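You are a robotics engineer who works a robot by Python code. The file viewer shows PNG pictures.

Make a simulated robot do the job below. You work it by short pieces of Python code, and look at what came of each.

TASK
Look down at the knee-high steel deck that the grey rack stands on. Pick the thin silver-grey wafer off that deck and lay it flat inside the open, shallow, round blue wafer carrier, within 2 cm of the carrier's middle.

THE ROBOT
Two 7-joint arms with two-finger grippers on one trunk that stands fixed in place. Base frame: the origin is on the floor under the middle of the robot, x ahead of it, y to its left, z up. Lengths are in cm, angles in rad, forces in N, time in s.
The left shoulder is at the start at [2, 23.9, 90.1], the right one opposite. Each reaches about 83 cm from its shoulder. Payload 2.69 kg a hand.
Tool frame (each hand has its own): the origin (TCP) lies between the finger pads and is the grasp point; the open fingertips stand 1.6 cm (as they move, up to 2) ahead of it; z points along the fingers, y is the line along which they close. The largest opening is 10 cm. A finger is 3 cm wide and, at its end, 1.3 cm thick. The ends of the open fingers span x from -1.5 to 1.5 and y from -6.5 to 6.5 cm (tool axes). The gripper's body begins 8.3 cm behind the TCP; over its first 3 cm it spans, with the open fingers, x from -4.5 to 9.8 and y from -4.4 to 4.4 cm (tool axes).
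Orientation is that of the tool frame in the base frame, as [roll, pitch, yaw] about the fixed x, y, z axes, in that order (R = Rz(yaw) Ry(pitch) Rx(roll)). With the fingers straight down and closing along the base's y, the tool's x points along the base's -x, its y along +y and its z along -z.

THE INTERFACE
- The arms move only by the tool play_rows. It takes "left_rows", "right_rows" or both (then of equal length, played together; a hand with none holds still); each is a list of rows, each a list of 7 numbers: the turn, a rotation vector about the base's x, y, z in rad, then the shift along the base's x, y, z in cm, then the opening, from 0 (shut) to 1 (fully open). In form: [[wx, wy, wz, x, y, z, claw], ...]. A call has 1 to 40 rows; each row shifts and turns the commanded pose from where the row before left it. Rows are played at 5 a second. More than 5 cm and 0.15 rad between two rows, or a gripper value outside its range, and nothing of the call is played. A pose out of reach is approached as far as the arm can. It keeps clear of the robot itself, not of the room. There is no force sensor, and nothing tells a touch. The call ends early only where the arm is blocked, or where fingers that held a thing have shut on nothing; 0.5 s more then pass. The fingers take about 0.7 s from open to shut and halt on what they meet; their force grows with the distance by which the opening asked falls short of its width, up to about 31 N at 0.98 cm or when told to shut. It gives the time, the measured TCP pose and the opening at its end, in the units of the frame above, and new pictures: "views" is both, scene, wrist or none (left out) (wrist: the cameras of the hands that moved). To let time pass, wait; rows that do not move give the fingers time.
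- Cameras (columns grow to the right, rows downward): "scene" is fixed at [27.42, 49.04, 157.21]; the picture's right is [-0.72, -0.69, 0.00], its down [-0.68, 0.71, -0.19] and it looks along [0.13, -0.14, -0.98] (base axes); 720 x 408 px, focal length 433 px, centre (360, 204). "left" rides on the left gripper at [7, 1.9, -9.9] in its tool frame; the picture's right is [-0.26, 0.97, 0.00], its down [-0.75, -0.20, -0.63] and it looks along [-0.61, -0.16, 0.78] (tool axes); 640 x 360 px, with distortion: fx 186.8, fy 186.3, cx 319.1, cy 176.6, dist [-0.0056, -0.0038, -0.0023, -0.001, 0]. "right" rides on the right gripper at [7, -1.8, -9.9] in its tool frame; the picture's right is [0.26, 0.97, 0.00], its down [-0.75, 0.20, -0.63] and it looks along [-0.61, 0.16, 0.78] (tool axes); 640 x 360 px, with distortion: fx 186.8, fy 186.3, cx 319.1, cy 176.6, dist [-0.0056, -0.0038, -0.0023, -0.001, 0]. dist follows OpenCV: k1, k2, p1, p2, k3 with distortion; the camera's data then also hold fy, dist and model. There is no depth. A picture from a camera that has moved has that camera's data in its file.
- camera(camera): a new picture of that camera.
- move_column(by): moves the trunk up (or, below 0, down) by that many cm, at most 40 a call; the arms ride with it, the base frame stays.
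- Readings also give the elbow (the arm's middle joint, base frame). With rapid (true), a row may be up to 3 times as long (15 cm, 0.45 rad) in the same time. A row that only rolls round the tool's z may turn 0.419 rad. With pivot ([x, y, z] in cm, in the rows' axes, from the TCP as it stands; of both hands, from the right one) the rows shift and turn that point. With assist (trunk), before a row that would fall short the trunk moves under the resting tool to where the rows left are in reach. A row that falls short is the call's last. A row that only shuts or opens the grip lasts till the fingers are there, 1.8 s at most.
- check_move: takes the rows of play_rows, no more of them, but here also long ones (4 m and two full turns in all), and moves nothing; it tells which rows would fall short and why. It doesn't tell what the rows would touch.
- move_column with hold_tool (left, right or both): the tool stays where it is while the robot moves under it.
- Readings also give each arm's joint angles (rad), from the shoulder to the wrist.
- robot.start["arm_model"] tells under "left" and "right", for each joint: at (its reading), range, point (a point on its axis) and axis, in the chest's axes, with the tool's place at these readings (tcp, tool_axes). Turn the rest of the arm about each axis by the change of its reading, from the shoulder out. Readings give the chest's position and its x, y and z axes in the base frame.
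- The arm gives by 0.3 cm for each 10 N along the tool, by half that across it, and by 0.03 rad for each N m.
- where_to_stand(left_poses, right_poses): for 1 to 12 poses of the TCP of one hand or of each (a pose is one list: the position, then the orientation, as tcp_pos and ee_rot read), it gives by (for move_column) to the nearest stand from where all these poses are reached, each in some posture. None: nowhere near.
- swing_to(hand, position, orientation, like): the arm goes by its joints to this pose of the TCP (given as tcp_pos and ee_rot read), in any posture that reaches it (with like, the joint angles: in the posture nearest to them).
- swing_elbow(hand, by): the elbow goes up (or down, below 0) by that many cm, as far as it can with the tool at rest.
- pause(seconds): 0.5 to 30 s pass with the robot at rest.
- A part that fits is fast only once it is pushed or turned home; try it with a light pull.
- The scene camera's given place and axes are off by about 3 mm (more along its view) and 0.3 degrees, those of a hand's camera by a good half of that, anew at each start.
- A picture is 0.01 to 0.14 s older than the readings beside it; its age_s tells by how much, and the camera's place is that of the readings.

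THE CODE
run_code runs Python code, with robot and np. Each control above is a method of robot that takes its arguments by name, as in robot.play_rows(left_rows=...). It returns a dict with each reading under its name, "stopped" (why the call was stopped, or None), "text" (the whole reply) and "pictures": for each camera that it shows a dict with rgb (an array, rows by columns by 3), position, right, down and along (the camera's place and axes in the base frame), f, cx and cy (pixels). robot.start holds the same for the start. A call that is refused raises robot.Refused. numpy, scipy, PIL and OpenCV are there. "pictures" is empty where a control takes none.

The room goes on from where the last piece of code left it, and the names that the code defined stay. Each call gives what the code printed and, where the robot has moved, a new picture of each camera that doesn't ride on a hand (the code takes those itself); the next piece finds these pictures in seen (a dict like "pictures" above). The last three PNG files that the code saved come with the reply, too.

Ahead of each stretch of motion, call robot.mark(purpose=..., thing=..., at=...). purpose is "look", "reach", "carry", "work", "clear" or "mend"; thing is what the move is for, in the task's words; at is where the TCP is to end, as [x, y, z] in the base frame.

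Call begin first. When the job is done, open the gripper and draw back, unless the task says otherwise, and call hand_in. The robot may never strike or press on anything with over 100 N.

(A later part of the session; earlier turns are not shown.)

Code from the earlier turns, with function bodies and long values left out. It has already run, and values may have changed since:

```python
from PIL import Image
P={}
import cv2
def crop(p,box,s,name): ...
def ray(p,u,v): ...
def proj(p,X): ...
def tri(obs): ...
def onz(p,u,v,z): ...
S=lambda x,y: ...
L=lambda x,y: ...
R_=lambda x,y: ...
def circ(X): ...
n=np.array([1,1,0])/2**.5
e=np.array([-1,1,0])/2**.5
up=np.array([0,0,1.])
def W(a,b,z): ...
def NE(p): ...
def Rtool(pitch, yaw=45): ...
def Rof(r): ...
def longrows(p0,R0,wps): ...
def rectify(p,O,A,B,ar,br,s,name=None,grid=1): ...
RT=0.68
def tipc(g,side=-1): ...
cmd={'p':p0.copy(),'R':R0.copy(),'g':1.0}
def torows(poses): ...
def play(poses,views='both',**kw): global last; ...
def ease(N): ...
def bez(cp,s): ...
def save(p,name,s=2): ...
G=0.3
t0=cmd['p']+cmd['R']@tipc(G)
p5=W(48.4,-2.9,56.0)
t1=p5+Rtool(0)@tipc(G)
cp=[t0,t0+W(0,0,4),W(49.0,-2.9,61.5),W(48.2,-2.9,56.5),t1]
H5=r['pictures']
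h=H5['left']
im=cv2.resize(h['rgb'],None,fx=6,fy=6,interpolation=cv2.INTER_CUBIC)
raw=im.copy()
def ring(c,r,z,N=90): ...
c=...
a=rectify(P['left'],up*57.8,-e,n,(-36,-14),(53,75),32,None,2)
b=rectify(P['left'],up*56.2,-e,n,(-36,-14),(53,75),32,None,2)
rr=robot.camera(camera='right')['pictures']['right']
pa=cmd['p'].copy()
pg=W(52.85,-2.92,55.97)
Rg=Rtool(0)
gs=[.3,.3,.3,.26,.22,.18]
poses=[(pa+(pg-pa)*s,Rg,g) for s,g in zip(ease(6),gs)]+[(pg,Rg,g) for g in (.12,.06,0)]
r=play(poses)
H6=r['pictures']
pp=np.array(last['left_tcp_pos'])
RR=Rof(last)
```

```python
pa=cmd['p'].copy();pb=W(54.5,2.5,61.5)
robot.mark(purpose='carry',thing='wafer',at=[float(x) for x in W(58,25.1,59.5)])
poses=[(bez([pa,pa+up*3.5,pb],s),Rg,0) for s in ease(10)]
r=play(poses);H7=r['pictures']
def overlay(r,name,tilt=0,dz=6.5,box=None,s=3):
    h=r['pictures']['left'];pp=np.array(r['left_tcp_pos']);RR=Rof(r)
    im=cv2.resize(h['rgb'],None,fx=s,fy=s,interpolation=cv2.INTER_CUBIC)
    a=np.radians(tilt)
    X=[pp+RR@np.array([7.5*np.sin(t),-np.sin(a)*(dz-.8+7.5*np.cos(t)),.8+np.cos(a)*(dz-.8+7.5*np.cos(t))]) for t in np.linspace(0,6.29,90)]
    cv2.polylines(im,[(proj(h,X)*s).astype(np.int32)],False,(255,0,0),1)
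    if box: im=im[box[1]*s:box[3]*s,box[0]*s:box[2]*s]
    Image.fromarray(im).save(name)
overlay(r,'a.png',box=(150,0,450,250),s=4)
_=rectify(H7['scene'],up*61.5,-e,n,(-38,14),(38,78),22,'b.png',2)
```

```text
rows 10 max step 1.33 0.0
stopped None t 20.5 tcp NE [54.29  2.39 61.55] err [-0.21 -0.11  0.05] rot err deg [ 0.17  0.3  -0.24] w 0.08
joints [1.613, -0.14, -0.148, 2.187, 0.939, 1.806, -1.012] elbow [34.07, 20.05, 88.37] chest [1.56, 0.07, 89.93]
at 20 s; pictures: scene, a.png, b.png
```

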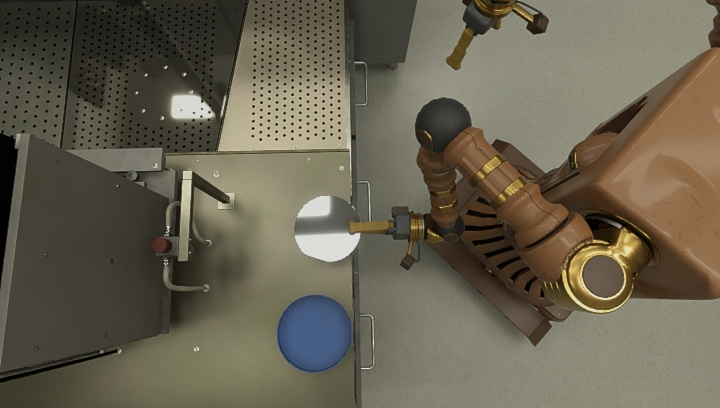

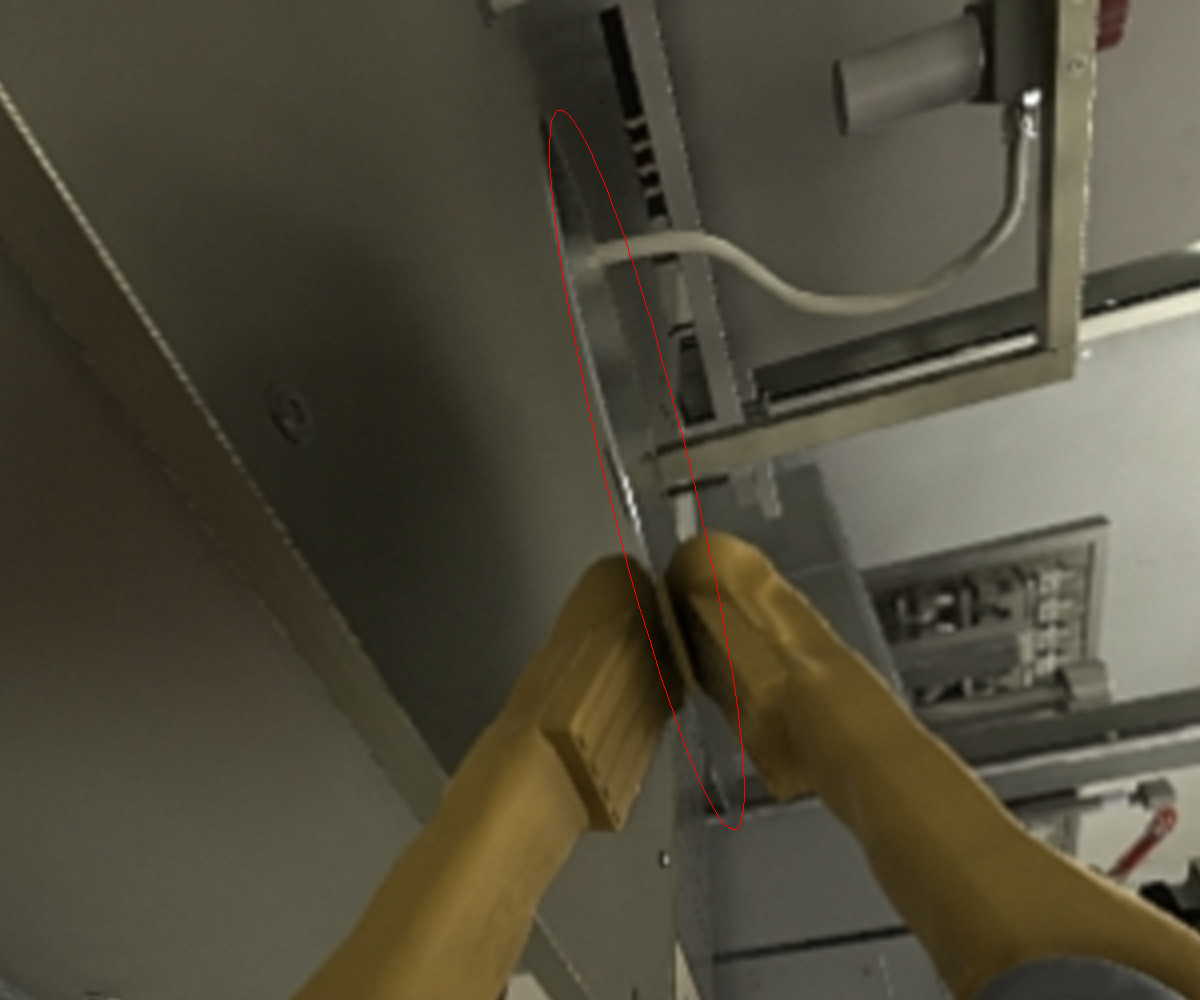

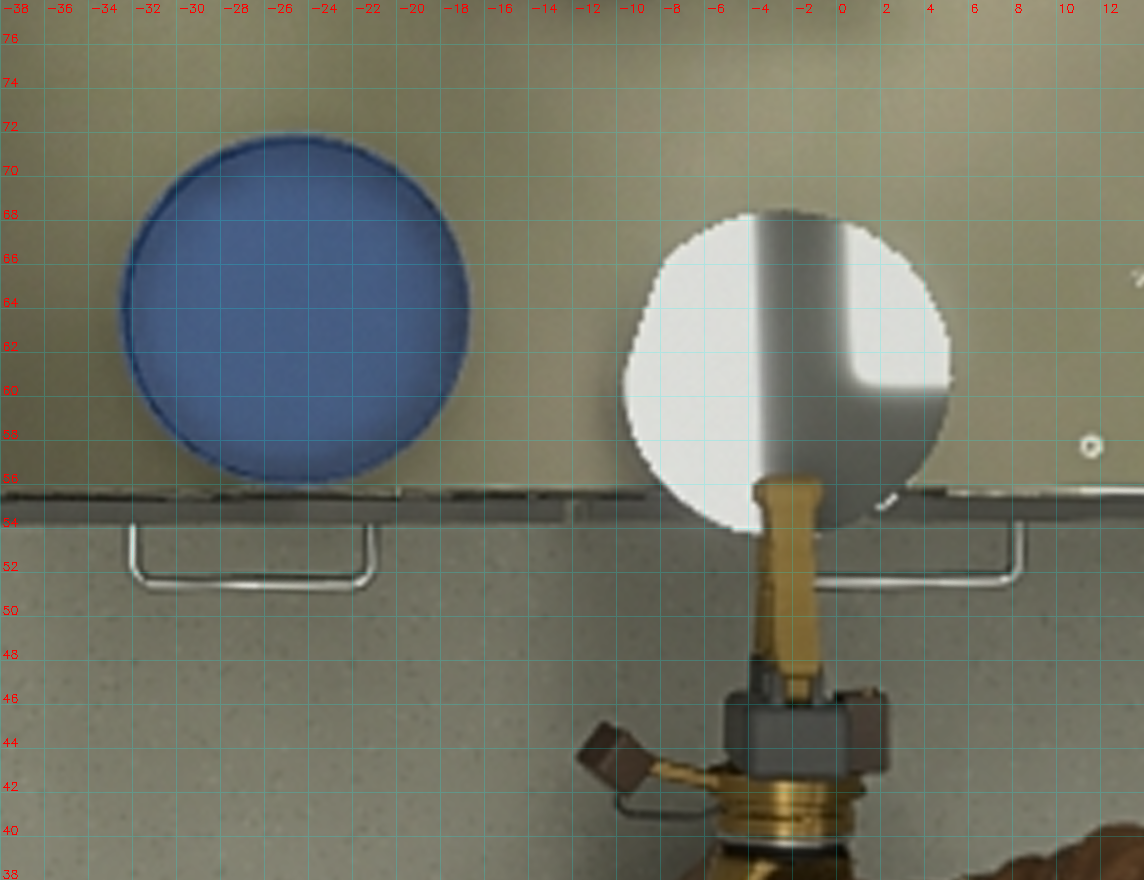

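```python
def waferpts(pp,RR,tilt,dz=6.5,y0=0,dx=0,N=400):
    a=np.radians(tilt);t=np.linspace(0,2*np.pi,N)
    l=dz-.8+7.5*np.cos(t)
    return pp+np.stack([dx+7.5*np.sin(t),y0-np.sin(a)*l,.8+np.cos(a)*l],1)@RR.T
def show(r,tilts,name):
    h=r['pictures']['left'];pp=np.array(r['left_tcp_pos']);RR=Rof(r);s=6
    im=cv2.resize(np.clip(h['rgb']*1.5,0,255).astype('u1'),None,fx=s,fy=s,interpolation=cv2.INTER_CUBIC);raw=im.copy()
    for tl,col in zip(tilts,[(255,0,0),(0,255,0),(0,255,255)]):
        cv2.polylines(im,[(proj(h,waferpts(pp,RR,tl,y0=.13))*s).astype(np.int32)],False,col,1)
    Image.fromarray(np.hstack([raw[100:1320,1550:2250],im[100:1320,1550:2250]])).save(name)
show(last,[3,6],'a.png')
```

```text
at 20 s; pictures: a.png
```

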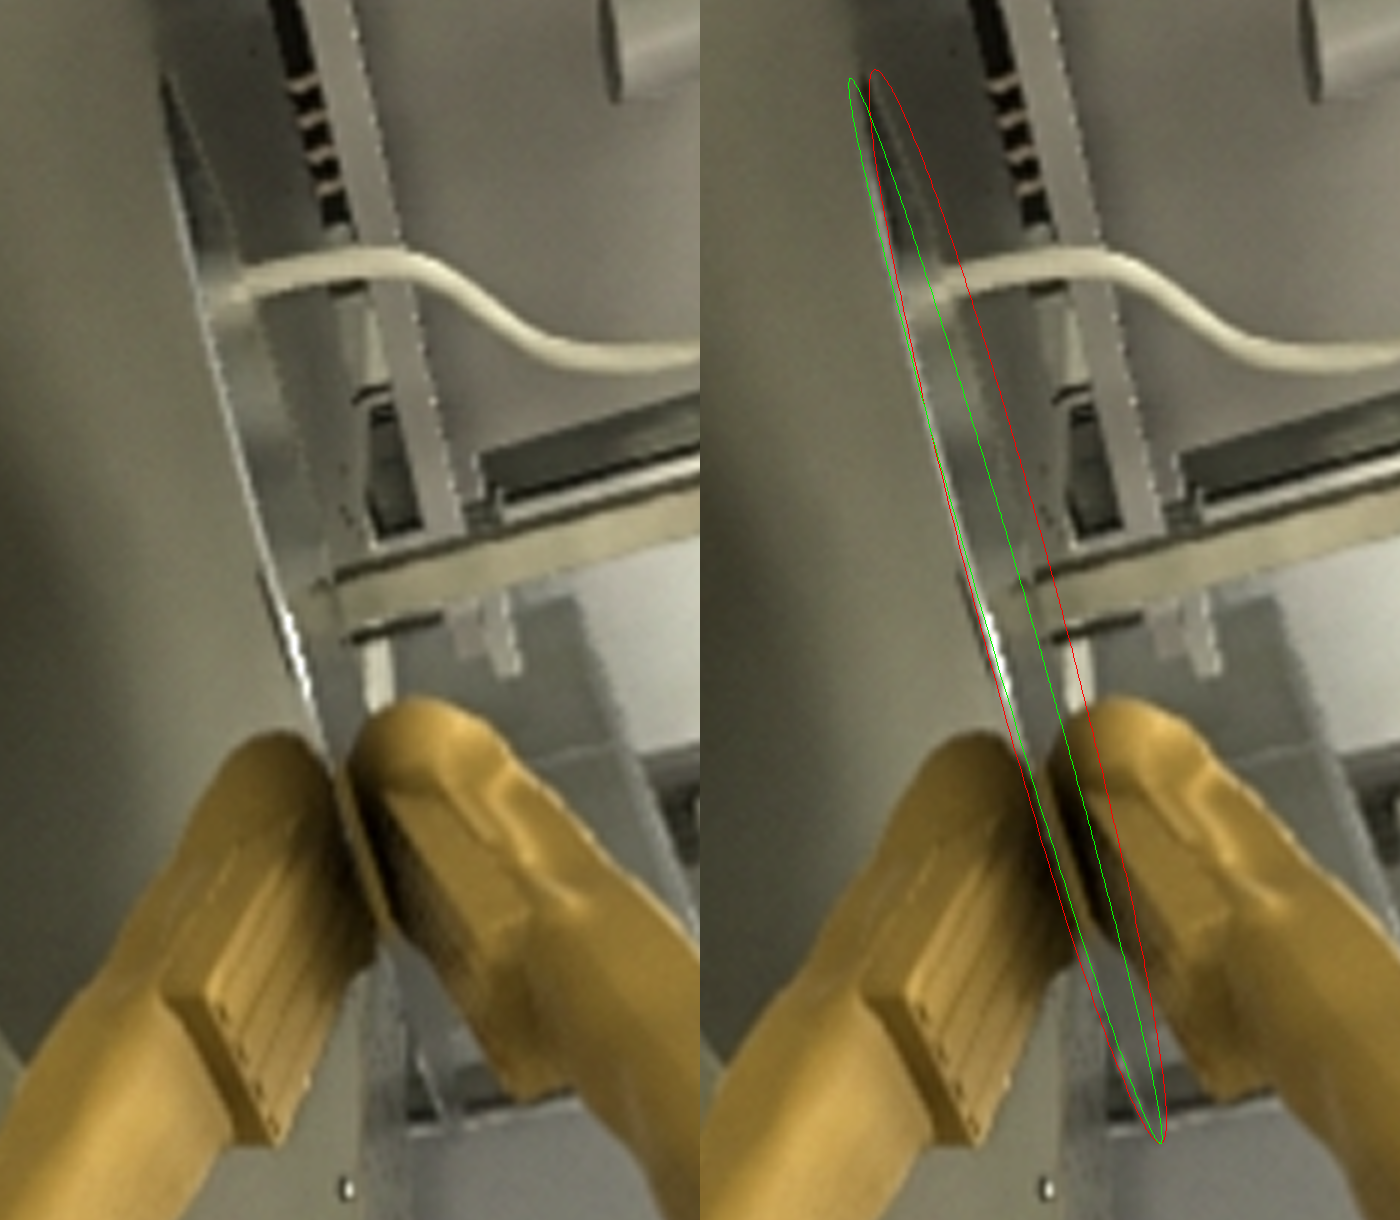

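```python
OFF=W(0.17,0.03,-0.08)   # commanded minus measured
Rc=Rtool(10)
pinch=W(58.8,25.15,62.3)
pc=pinch-Rc@np.array([0,0,.8])+OFF
pa=cmd['p'].copy()
poses=[(bez([pa,pa+W(3,8,1.6),pc+W(0,-3,1.2),pc],s),Rtool(10*s),0) for s in ease(16)]
c=robot.check_move(left_rows=torows(poses))['text'];print(c)
assert c.startswith('every')
robot.mark(purpose='carry',thing='wafer',at=[float(x) for x in pc-up*2.7])
r=play(poses);H8=r['pictures']
show(last,[3,6],'a.png')
_=rectify(H8['scene'],up*58.5,-e,n,(-38,-12),(50,76),40,'b.png',1)
save(H8['left'],'c.png')
```

```text
every row is in reach
rows 16 max step 2.6 0.017
stopped None t 24.1 tcp NE [58.   25.19 62.41] err [-0.18  0.01  0.05] rot err deg [ 0.17  0.32 -0.01] w 0.08
joints [1.346, 0.243, -0.675, 2.257, 0.421, 1.876, -0.52] elbow [31.71, 33.48, 80.88] chest [1.55, 0.07, 89.92]
at 24 s; pictures: scene, a.png, b.png, c.png
```

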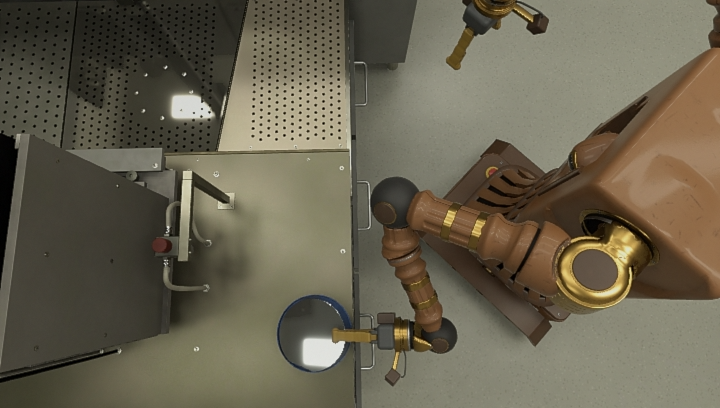

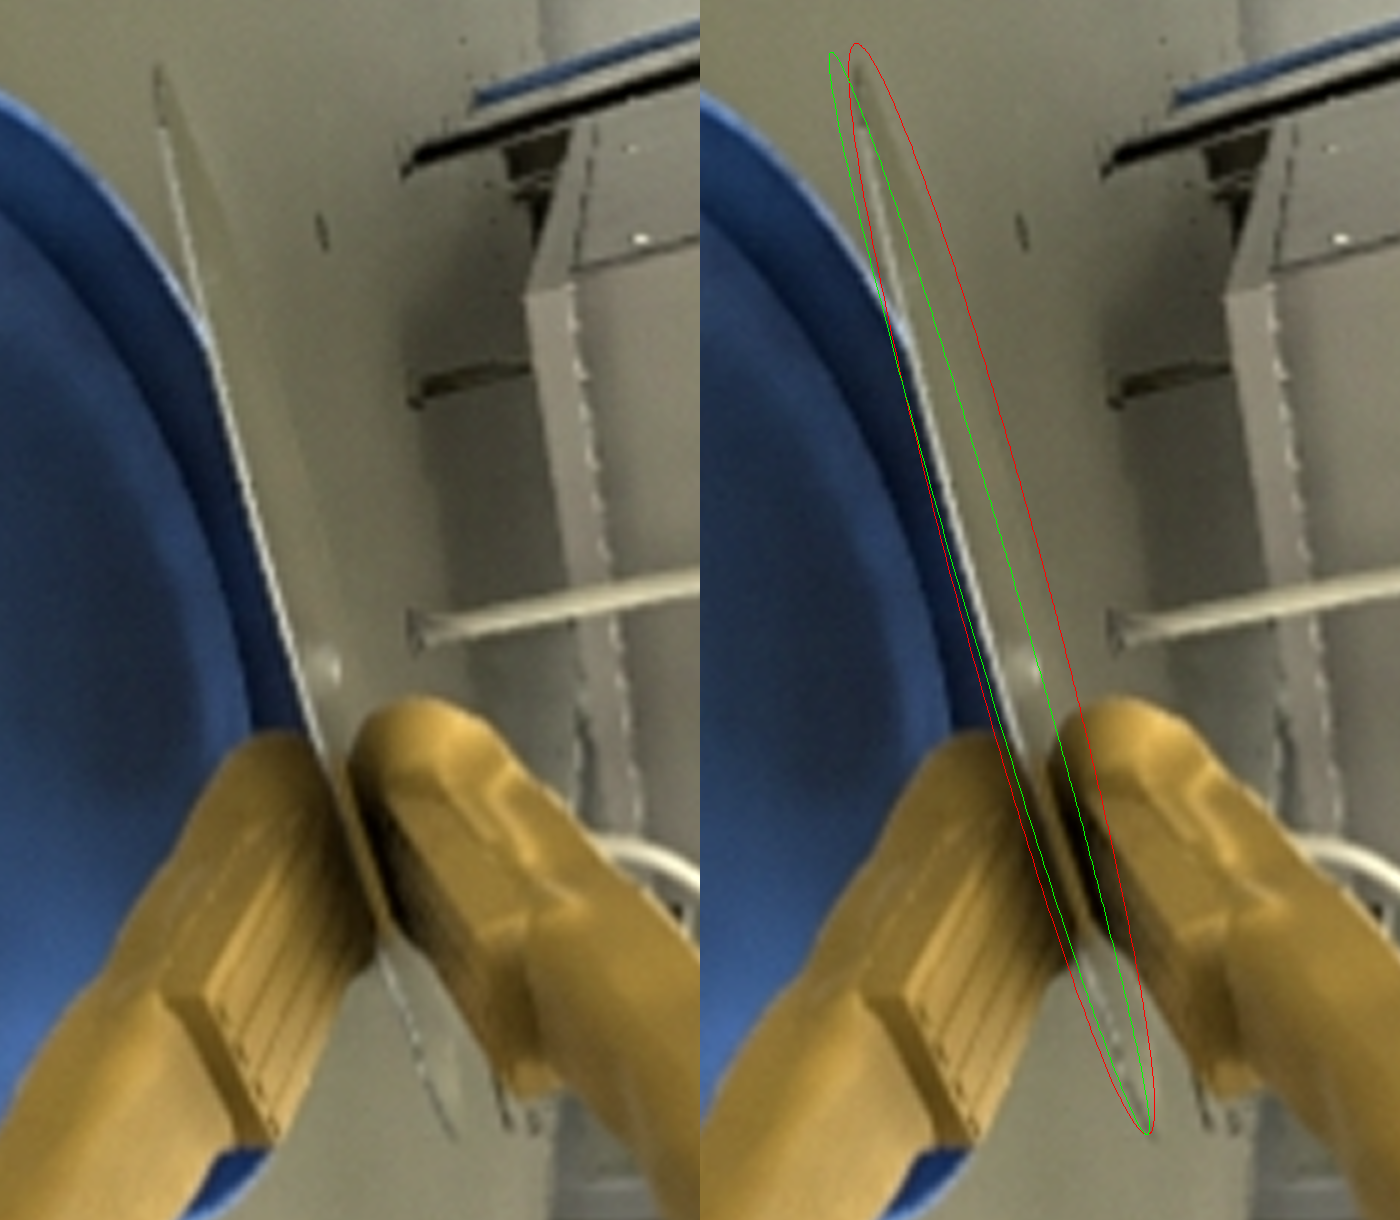

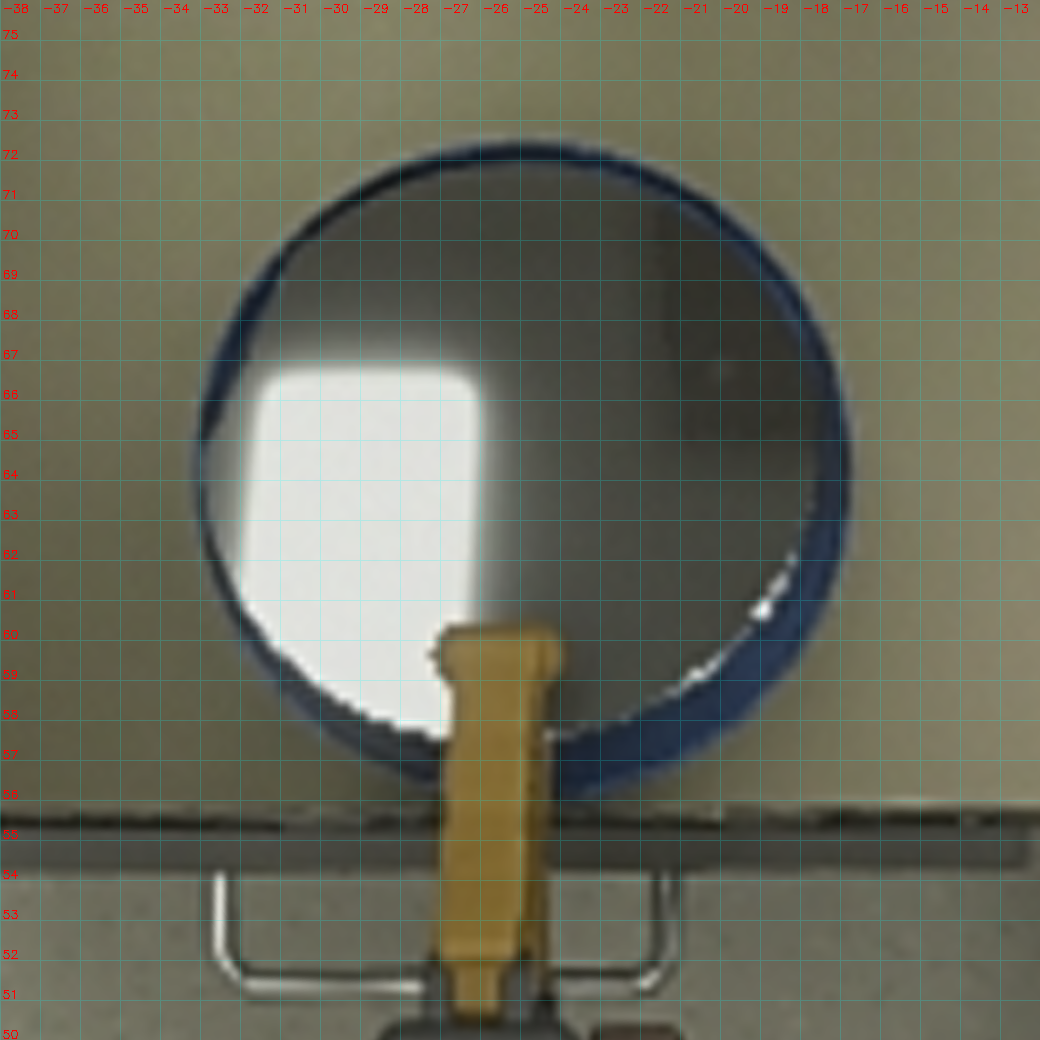

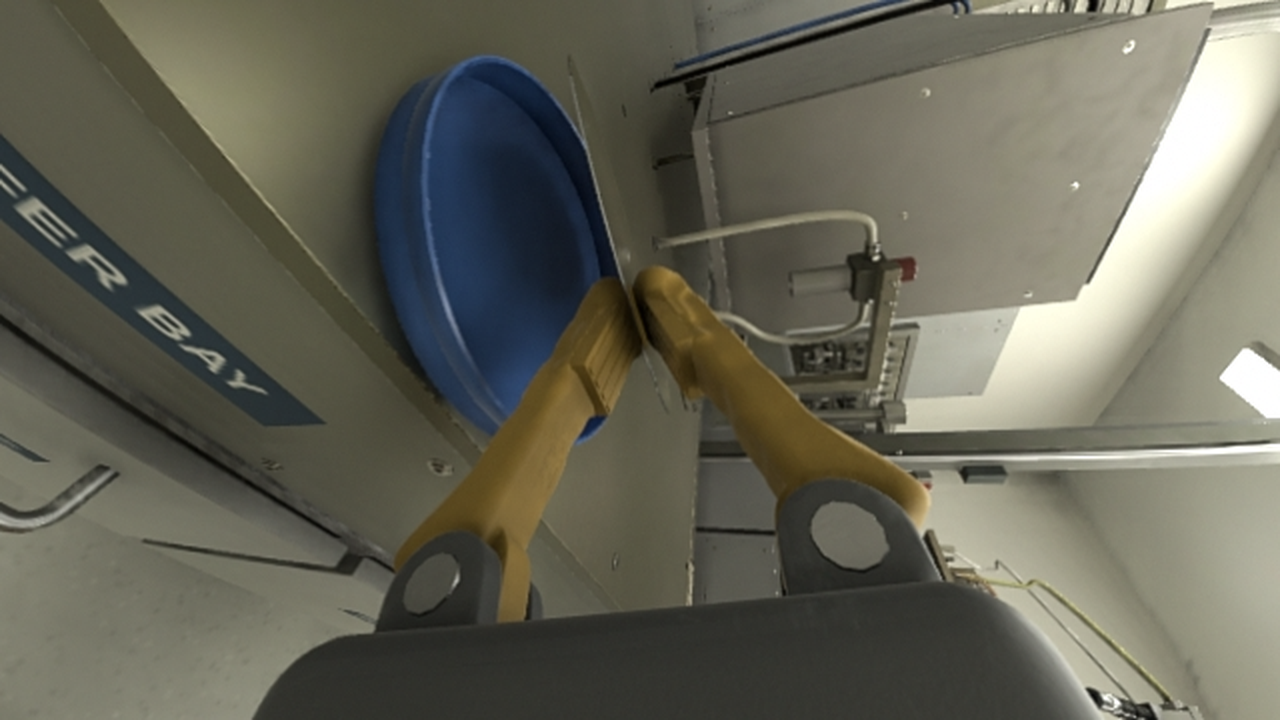

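```python
h=H8['left']
rim=[(426,152),(426,215),(437,280),(460,345),(495,405),(436,100),(460,66),(490,59),(520,69),(560,107),(580,140),(590,437)]
for z in [57.6,57.8,58.0,58.2]:
    print(z,circ([NE(onz(h,u/2,v/2,z)) for u,v in rim]))
fl=[(480,82),(520,107),(560,160),(590,225),(600,270)]
for z in [56,56.2,56.4,56.6]:
    print('floor',z,[round(float(np.hypot(*(NE(onz(h,u/2,v/2,z))[:2]-[63.95,25.15]))),2) for u,v in fl])
sc=H8['scene'];pp=np.array(last['left_tcp_pos']);RR=Rof(last)
def fromrect(x,y): return proj(sc,W(76-y/40,38-x/40,58.5))[0]
wpt=[(520,161),(650,188),(760,285),(817,460),(790,580),(690,685),(590,728),(400,727),(290,665),(225,565),(203,470),(310,235),(410,180)]
pin=pp+RR@[0,0,.8];nn=Rtool(15)[:,1];zz=Rtool(15)[:,2]
X=[]
for q in wpt:
    o,d=ray(sc,*fromrect(*q));x=o+d*((pin-o)@nn)/(d@nn);X.append([(x-pin)@zz,(x-pin)@e])
c,er=circ(X);print('wafer in scene',c,er,NE(pin+c[0]*zz+c[1]*e),'far',NE(pin+(c[0]+c[2])*zz+c[1]*e),'near',NE(pin+(c[0]-c[2])*zz+c[1]*e))
_=rectify(h,up*57.9,-e,n,(-36,-14),(53,75),40,'a.png',1)
```

```text
57.6 (array([64.73, 24.6 ,  8.66]), np.float64(0.07962912098993868))
57.8 (array([64.36, 24.78,  8.46]), np.float64(0.0777815775816304))
58.0 (array([63.99, 24.95,  8.26]), np.float64(0.0759340341330379))
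58.2 (array([63.62, 25.12,  8.06]), np.float64(0.0740864906901546))
floor 56 [8.17, 8.46, 8.69, 9.23, 9.16]
floor 56.2 [8.03, 8.2, 8.29, 8.73, 8.66]
floor 56.4 [7.91, 7.95, 7.9, 8.24, 8.15]
floor 56.6 [7.81, 7.72, 7.52, 7.75, 7.65]
wafer in scene [ 6.01 -0.17  7.56] 0.14620350718894226 [64.59 25.02 60.71] far [71.89 25.02 58.76] near [57.29 25.02 62.67]
at 24 s; pictures: a.png
```

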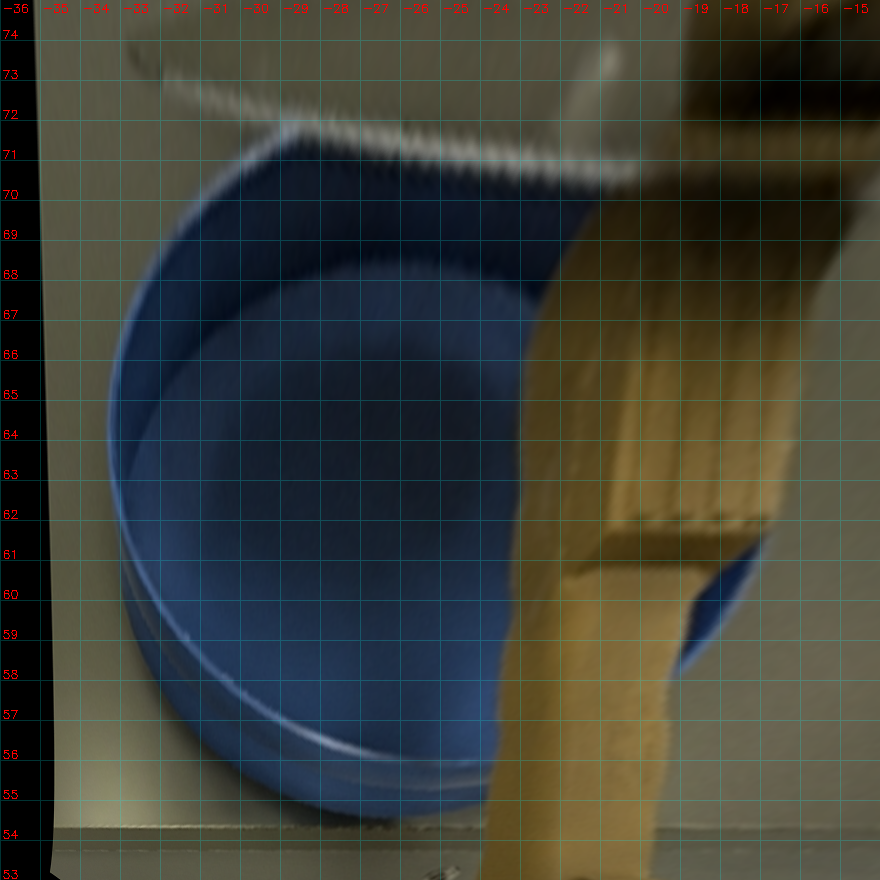

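```python
pin0=cmd['p']+cmd['R']@[0,0,.8];pin1=W(59.05,25.15,59.95)+OFF
poses=[]
for s in ease(8):
    R=Rtool(10+6*s);poses.append((pin0+(pin1-pin0)*s-R@np.array([0,0,.8]),R,0))
robot.mark(purpose='carry',thing='wafer',at=[float(x) for x in poses[-1][0]])
r=play(poses);H9=r['pictures']
show(last,[0,3],'a.png')
_=rectify(H9['scene'],up*57.9,-e,n,(-38,-12),(50,76),40,'b.png',1)
crop(H9['left'],(170,0,450,250),4,'c.png')
```

```text
rows 8 max step 0.44 0.02
stopped None t 26.2 tcp NE [58.24 25.17 60.23] err [-0.21 -0.01  0.14] rot err deg [ 0.11  0.17 -0.13] w 0.08
joints [1.335, 0.227, -0.695, 2.234, 0.333, 1.792, -0.527] elbow [31.65, 33.07, 80.72] chest [1.55, 0.07, 89.92]
at 26 s; pictures: scene, a.png, b.png, c.png
```

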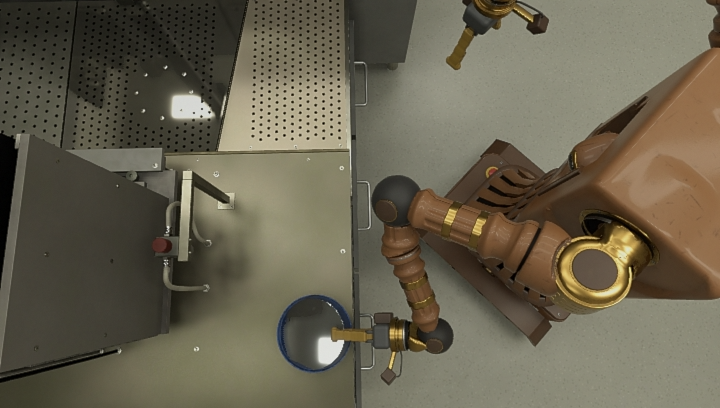

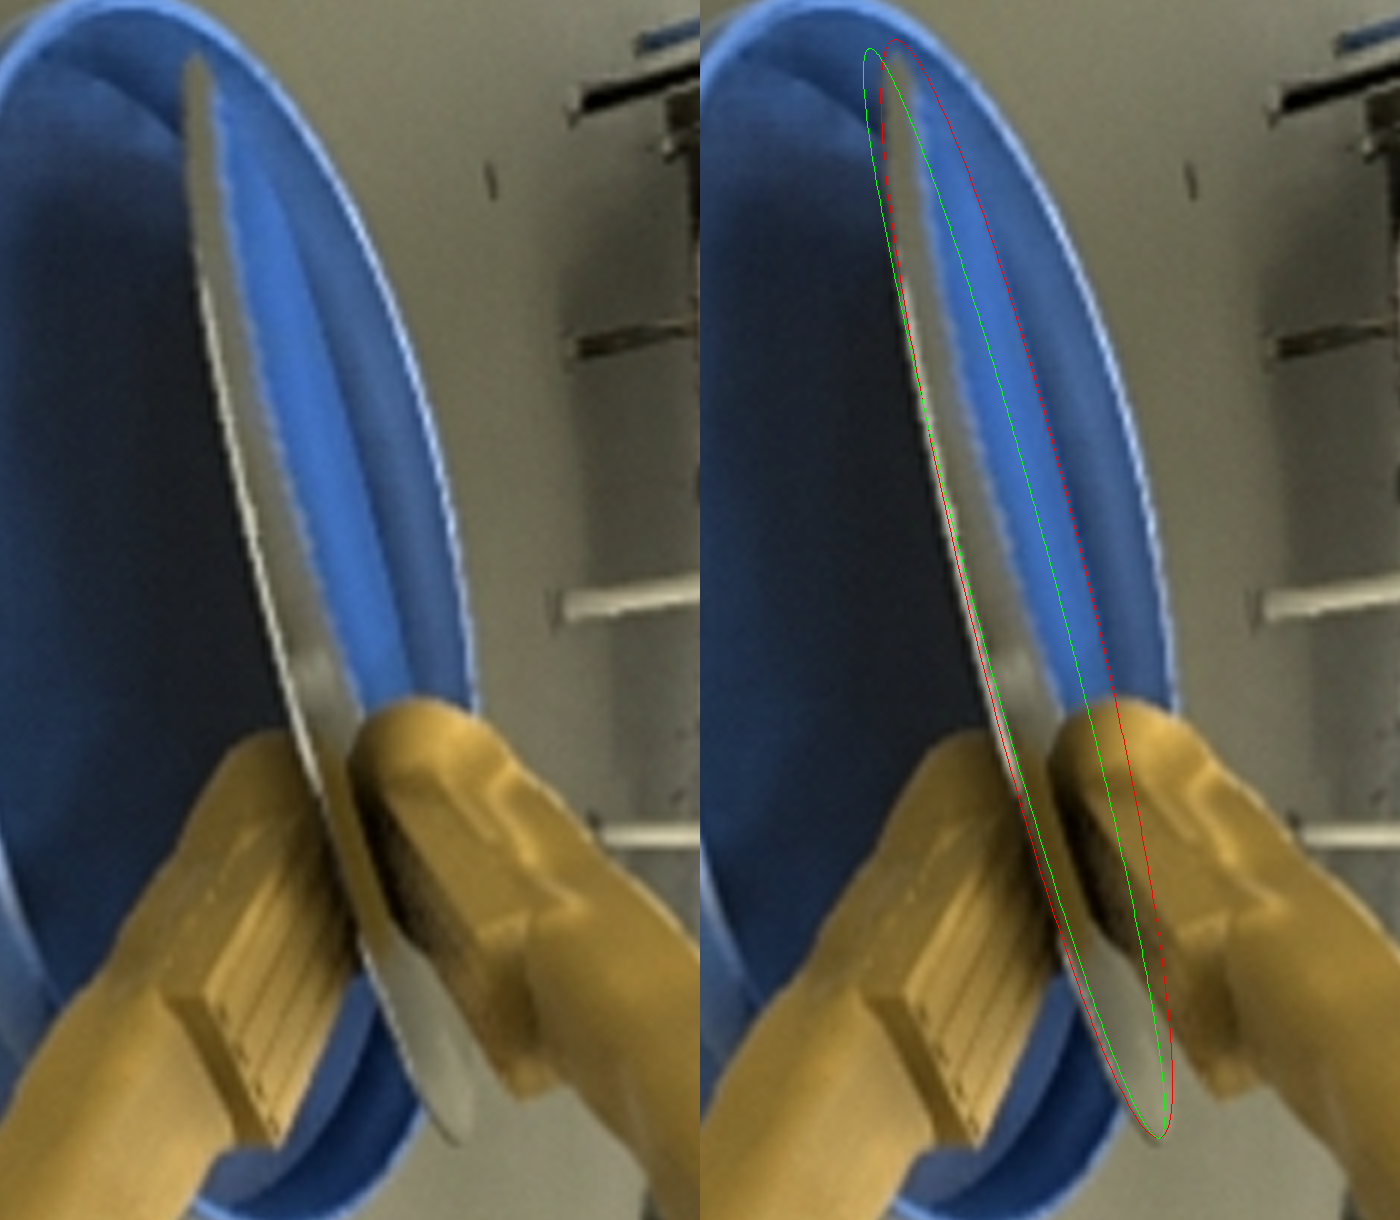

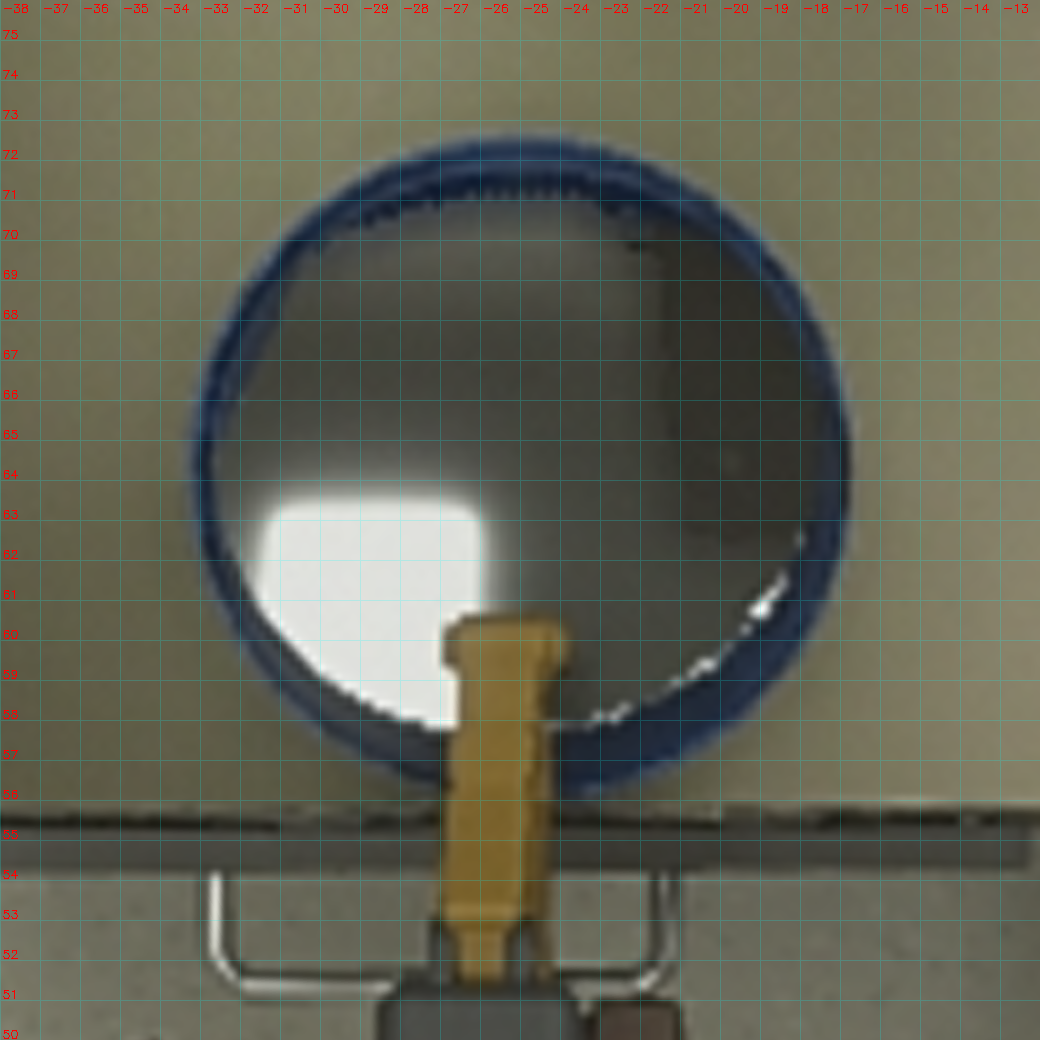

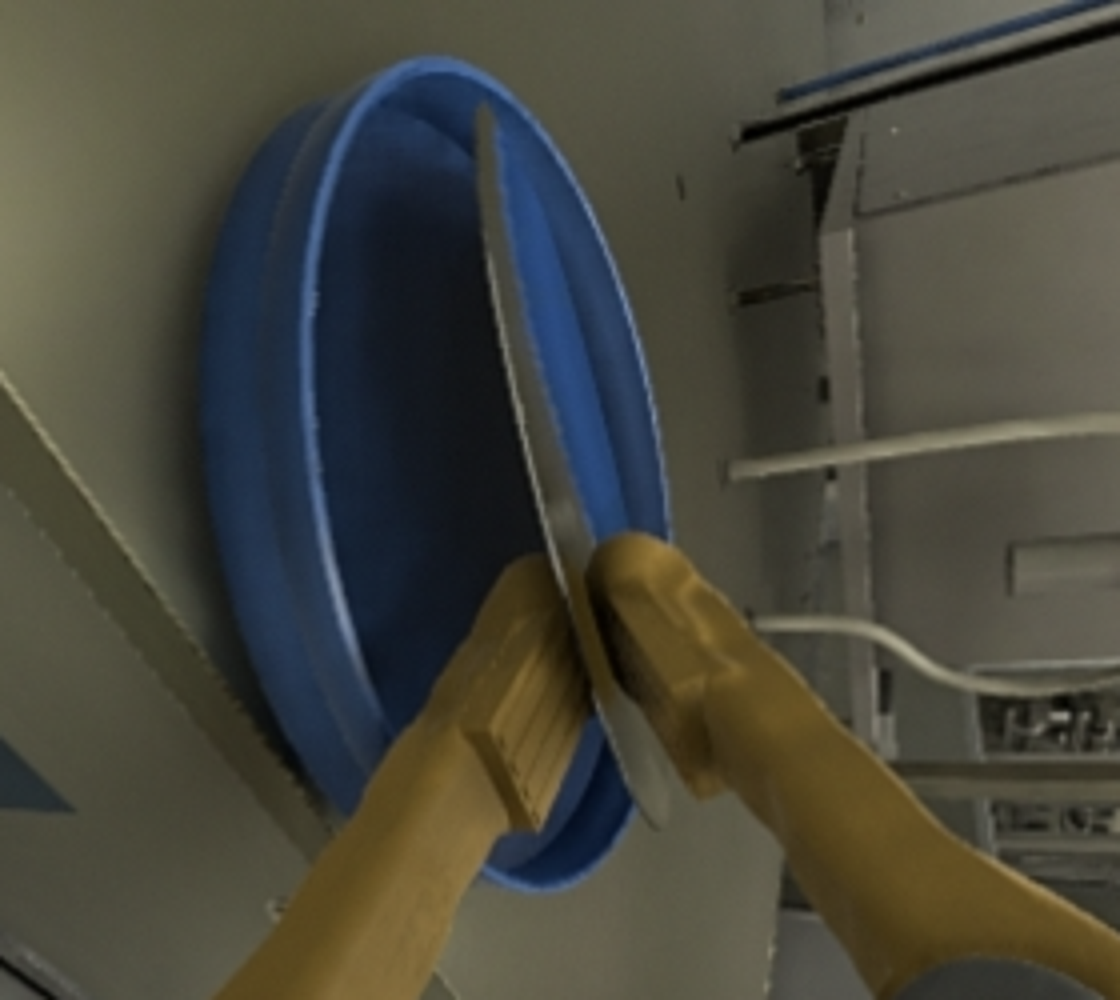

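```python
LF=8.87;RF=.72
def tip2(g):
    y=max(g*5,.04)+RF; return np.array([0,-y,-7.7+np.sqrt(LF**2-(y-3.2)**2)]),np.degrees(np.arcsin((3.2-y)/LF))
def uv(phi): R=Rtool(phi); return R[:,2],R[:,1]
def pose_from_tip(T,phi,g):
    t,a=tip2(g);R=Rtool(phi+a);return (T-R@t+OFF,R,g)
t,a=tip2(0);T0=cmd['p']-OFF+cmd['R']@t;phi0=16-a
al0=16.3;u,v=uv(al0);TA=T0-n*.1;E0=TA+RF*v-1.8*u;F=E0+15*u
print(NE(T0),phi0,NE(E0),NE(F))
RIM=W(55.95,25.15,57.95);RIM2=W(55.6,25.15,57.95)
def clear(T,phi):
    u,v=uv(phi);out=[]
    for q in (RIM,RIM2):
        s=min((q-T)@u,0);d=q-T-s*u;d-=(d@e)*e;out.append(np.linalg.norm(d)-RF)
    return round(min(out),2),round(T[2]-RF-56.25,2)
poses=[];N=16;PH=52
for i,s in enumerate(ease(N)):
    phi=phi0+(PH-phi0)*s;g=min(.008+.035*(i+1),.358);u,v=uv(phi)
    if phi<=al0: T=T0+(TA-T0)*(phi-phi0)/(al0-phi0);al=al0
    else:
        al=al0+(11.8-al0)*(phi-al0)/(PH-al0);E=F-15*uv(al)[0];T=E+1.8*u-RF*v
    poses.append(pose_from_tip(T,phi,g))
    U=T+poses[-1][1][:,1]*(g*10+2*RF)
    print(round(phi,1),round(g,3),NE(T),clear(T,phi),'upper gap',round((U-F)@uv(al)[1]-RF,2))
TB=T.copy();GB=g
c=robot.check_move(left_rows=torows(poses))['text'];print(c)
assert c.startswith('every') and clear(T,phi)[0]>.2
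robot.mark(purpose='carry',thing='wafer',at=[float(x) for x in poses[-1][0]])
r=play(poses);H10=r['pictures']
_=rectify(H10['scene'],up*57.9,-e,n,(-38,-12),(50,76),40,'b.png',1)
crop(H10['left'],(180,0,480,250),4,'c.png')
```

```text
[58.87 25.15 59.21] 0.032946868655024275 [57.24 25.15 60.41] [71.64 25.15 56.2 ]
0.5 0.043 [58.86 25.15 59.21] (np.float64(0.57), np.float64(2.24)) upper gap 0.46
2.0 0.078 [58.86 25.15 59.21] (np.float64(0.64), np.float64(2.24)) upper gap 0.8
4.4 0.113 [58.84 25.15 59.21] (np.float64(0.76), np.float64(2.24)) upper gap 1.15
7.6 0.148 [58.82 25.15 59.21] (np.float64(0.91), np.float64(2.24)) upper gap 1.49
11.6 0.183 [58.8  25.15 59.21] (np.float64(1.09), np.float64(2.24)) upper gap 1.82
16.1 0.218 [58.77 25.15 59.21] (np.float64(1.27), np.float64(2.24)) upper gap 2.14
20.9 0.253 [58.62 25.15 58.94] (np.float64(1.16), np.float64(1.97)) upper gap 2.27
26.0 0.288 [58.46 25.15 58.66] (np.float64(1.02), np.float64(1.69)) upper gap 2.35
31.1 0.323 [58.28 25.15 58.39] (np.float64(0.86), np.float64(1.42)) upper gap 2.4
36.0 0.358 [58.11 25.15 58.14] (np.float64(0.7), np.float64(1.17)) upper gap 2.42
40.5 0.358 [57.94 25.15 57.92] (np.float64(0.55), np.float64(0.95)) upper gap 2.09
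44.4 0.358 [57.79 25.15 57.74] (np.float64(0.42), np.float64(0.77)) upper gap 1.78
47.6 0.358 [57.67 25.15 57.59] (np.float64(0.31), np.float64(0.62)) upper gap 1.51
50.0 0.358 [57.57 25.15 57.49] (np.float64(0.23), np.float64(0.52)) upper gap 1.31
51.5 0.358 [57.52 25.15 57.42] (np.float64(0.18), np.float64(0.45)) upper gap 1.18
52.0 0.358 [57.5  25.15 57.4 ] (np.float64(0.16), np.float64(0.43)) upper gap 1.14
every row is in reach
Traceback (most recent call last):
  File "code20", line 28, in <module>
    assert c.startswith('every') and clear(T,phi)[0]>.2
           ^^^^^^^^^^^^^^^^^^^^^^^^^^^^^^^^^^^^^^^^^^^^
AssertionError
at 26 s; pictures: scene
```

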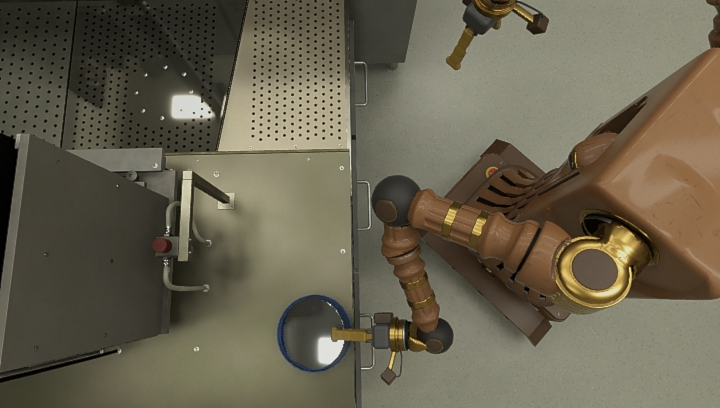

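```python
u,v=uv(al0);TA=T0.copy();E0=TA+RF*v-1.8*u;F=E0+15*u
poses=[]
for i,s in enumerate(ease(N)):
    phi=phi0+(PH-phi0)*s;g=min(.008+.035*(i+1),.358);u,v=uv(phi)
    if phi<=al0: T=T0.copy()
    else:
        al=al0+(12.3-al0)*(phi-al0)/(PH-al0);E=F-15*uv(al)[0];T=E+1.8*u-RF*v
    poses.append(pose_from_tip(T,phi,g))
TB=T.copy();GB=g;print(NE(TB),NE(E),clear(T,phi))
c=robot.check_move(left_rows=torows(poses))['text'];print(c)
assert c.startswith('every') and clear(T,phi)[0]>.2
robot.mark(purpose='carry',thing='wafer',at=[float(x) for x in poses[-1][0]])
r=play(poses);H10=r['pictures']
_=rectify(H10['scene'],up*57.9,-e,n,(-38,-12),(50,76),40,'b.png',1)
crop(H10['left'],(180,0,480,250),4,'c.png')
```

```text
[57.62 25.15 57.53] [57.08 25.15 59.39] (np.float64(0.34), np.float64(0.56))
every row is in reach
rows 16 max step 0.27 0.078
stopped None t 29.9 tcp NE [59.16 25.16 59.98] err [-0.1  -0.02  0.19] rot err deg [ 0.23  0.1  -0.07] w 3.58
joints [1.559, 0.14, -1.119, 2.218, -0.661, 1.325, -0.241] elbow [33.72, 30.94, 88.28] chest [1.55, 0.07, 89.92]
at 30 s; pictures: scene, b.png, c.png
```

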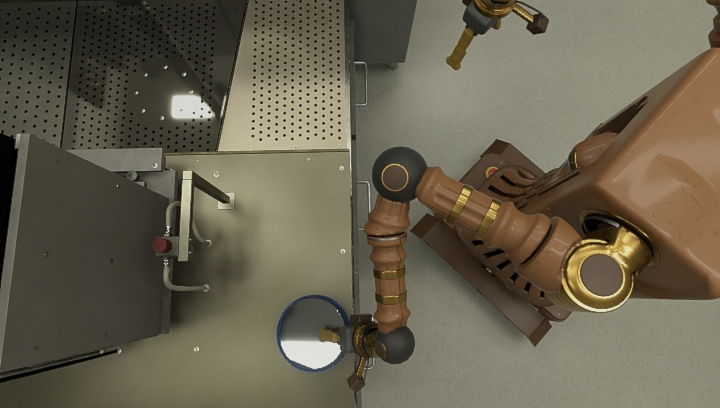

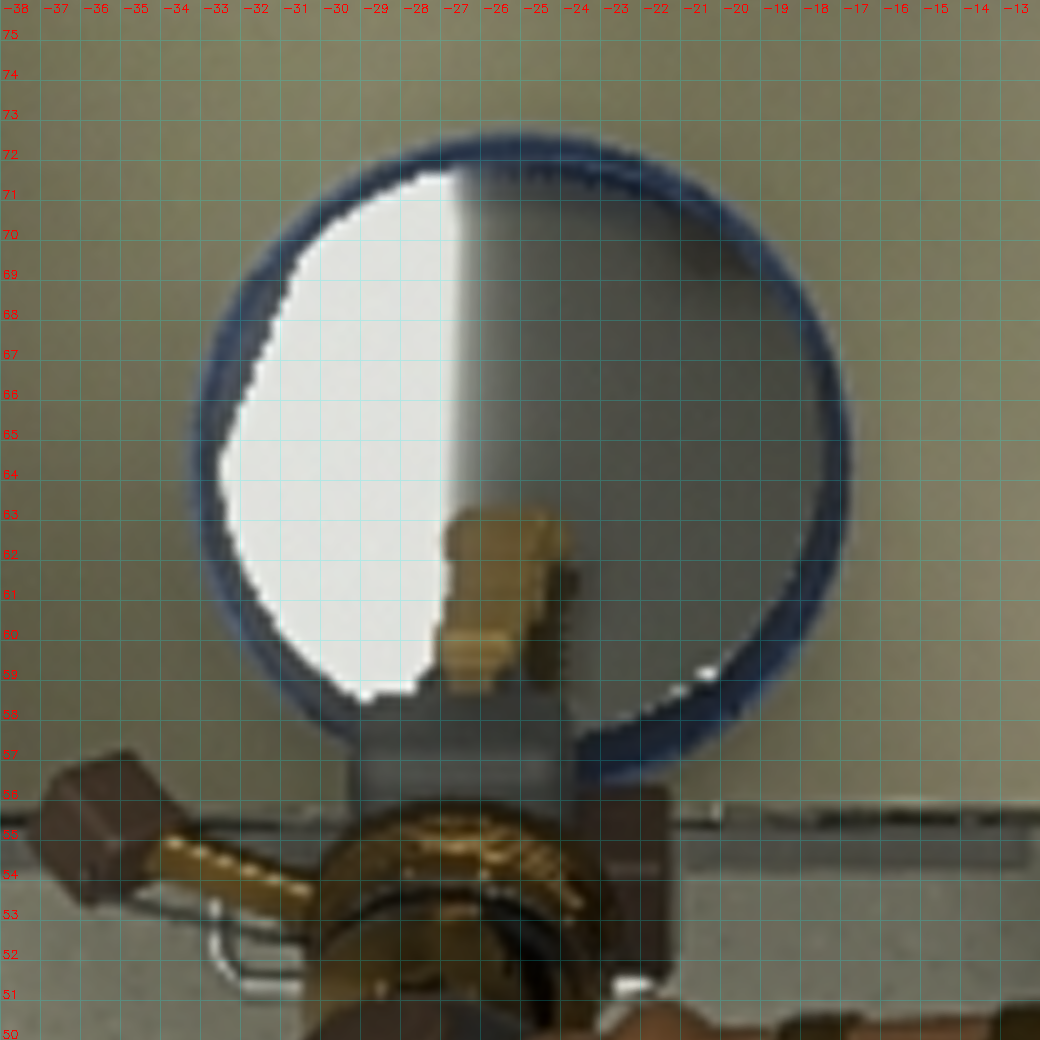

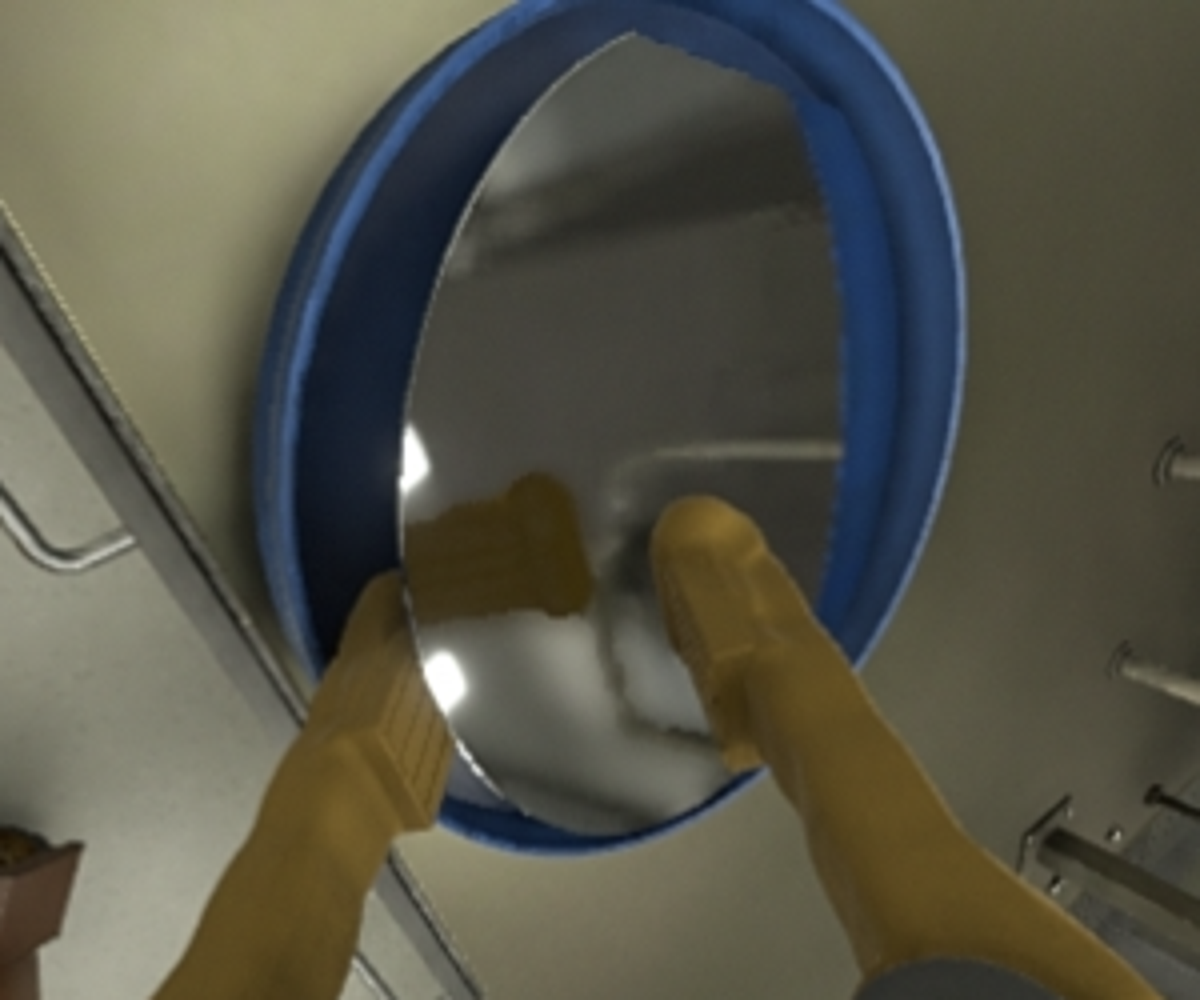

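```python
u,v=uv(PH)
TC=TB-1.2*u-0.08*v
poses=[pose_from_tip(TB+(TC-TB)*s,PH,GB) for s in ease(5)]
robot.mark(purpose='clear',thing='wafer',at=[float(x) for x in poses[-1][0]])
r=play(poses);H11=r['pictures']
_=rectify(H11['scene'],up*57.9,-e,n,(-38,-12),(50,76),40,'b.png',1)
crop(H11['left'],(180,0,480,250),4,'c.png')
```

```text
rows 5 max step 0.37 0.0
stopped None t 31.2 tcp NE [58.45 25.14 60.82] err [-0.   -0.04  0.13] rot err deg [ 0.23  0.27 -0.07] w 3.58
joints [1.574, 0.134, -1.134, 2.257, -0.677, 1.347, -0.257] elbow [33.43, 30.88, 88.91] chest [1.55, 0.07, 89.92]
at 31 s; pictures: scene, b.png, c.png
```

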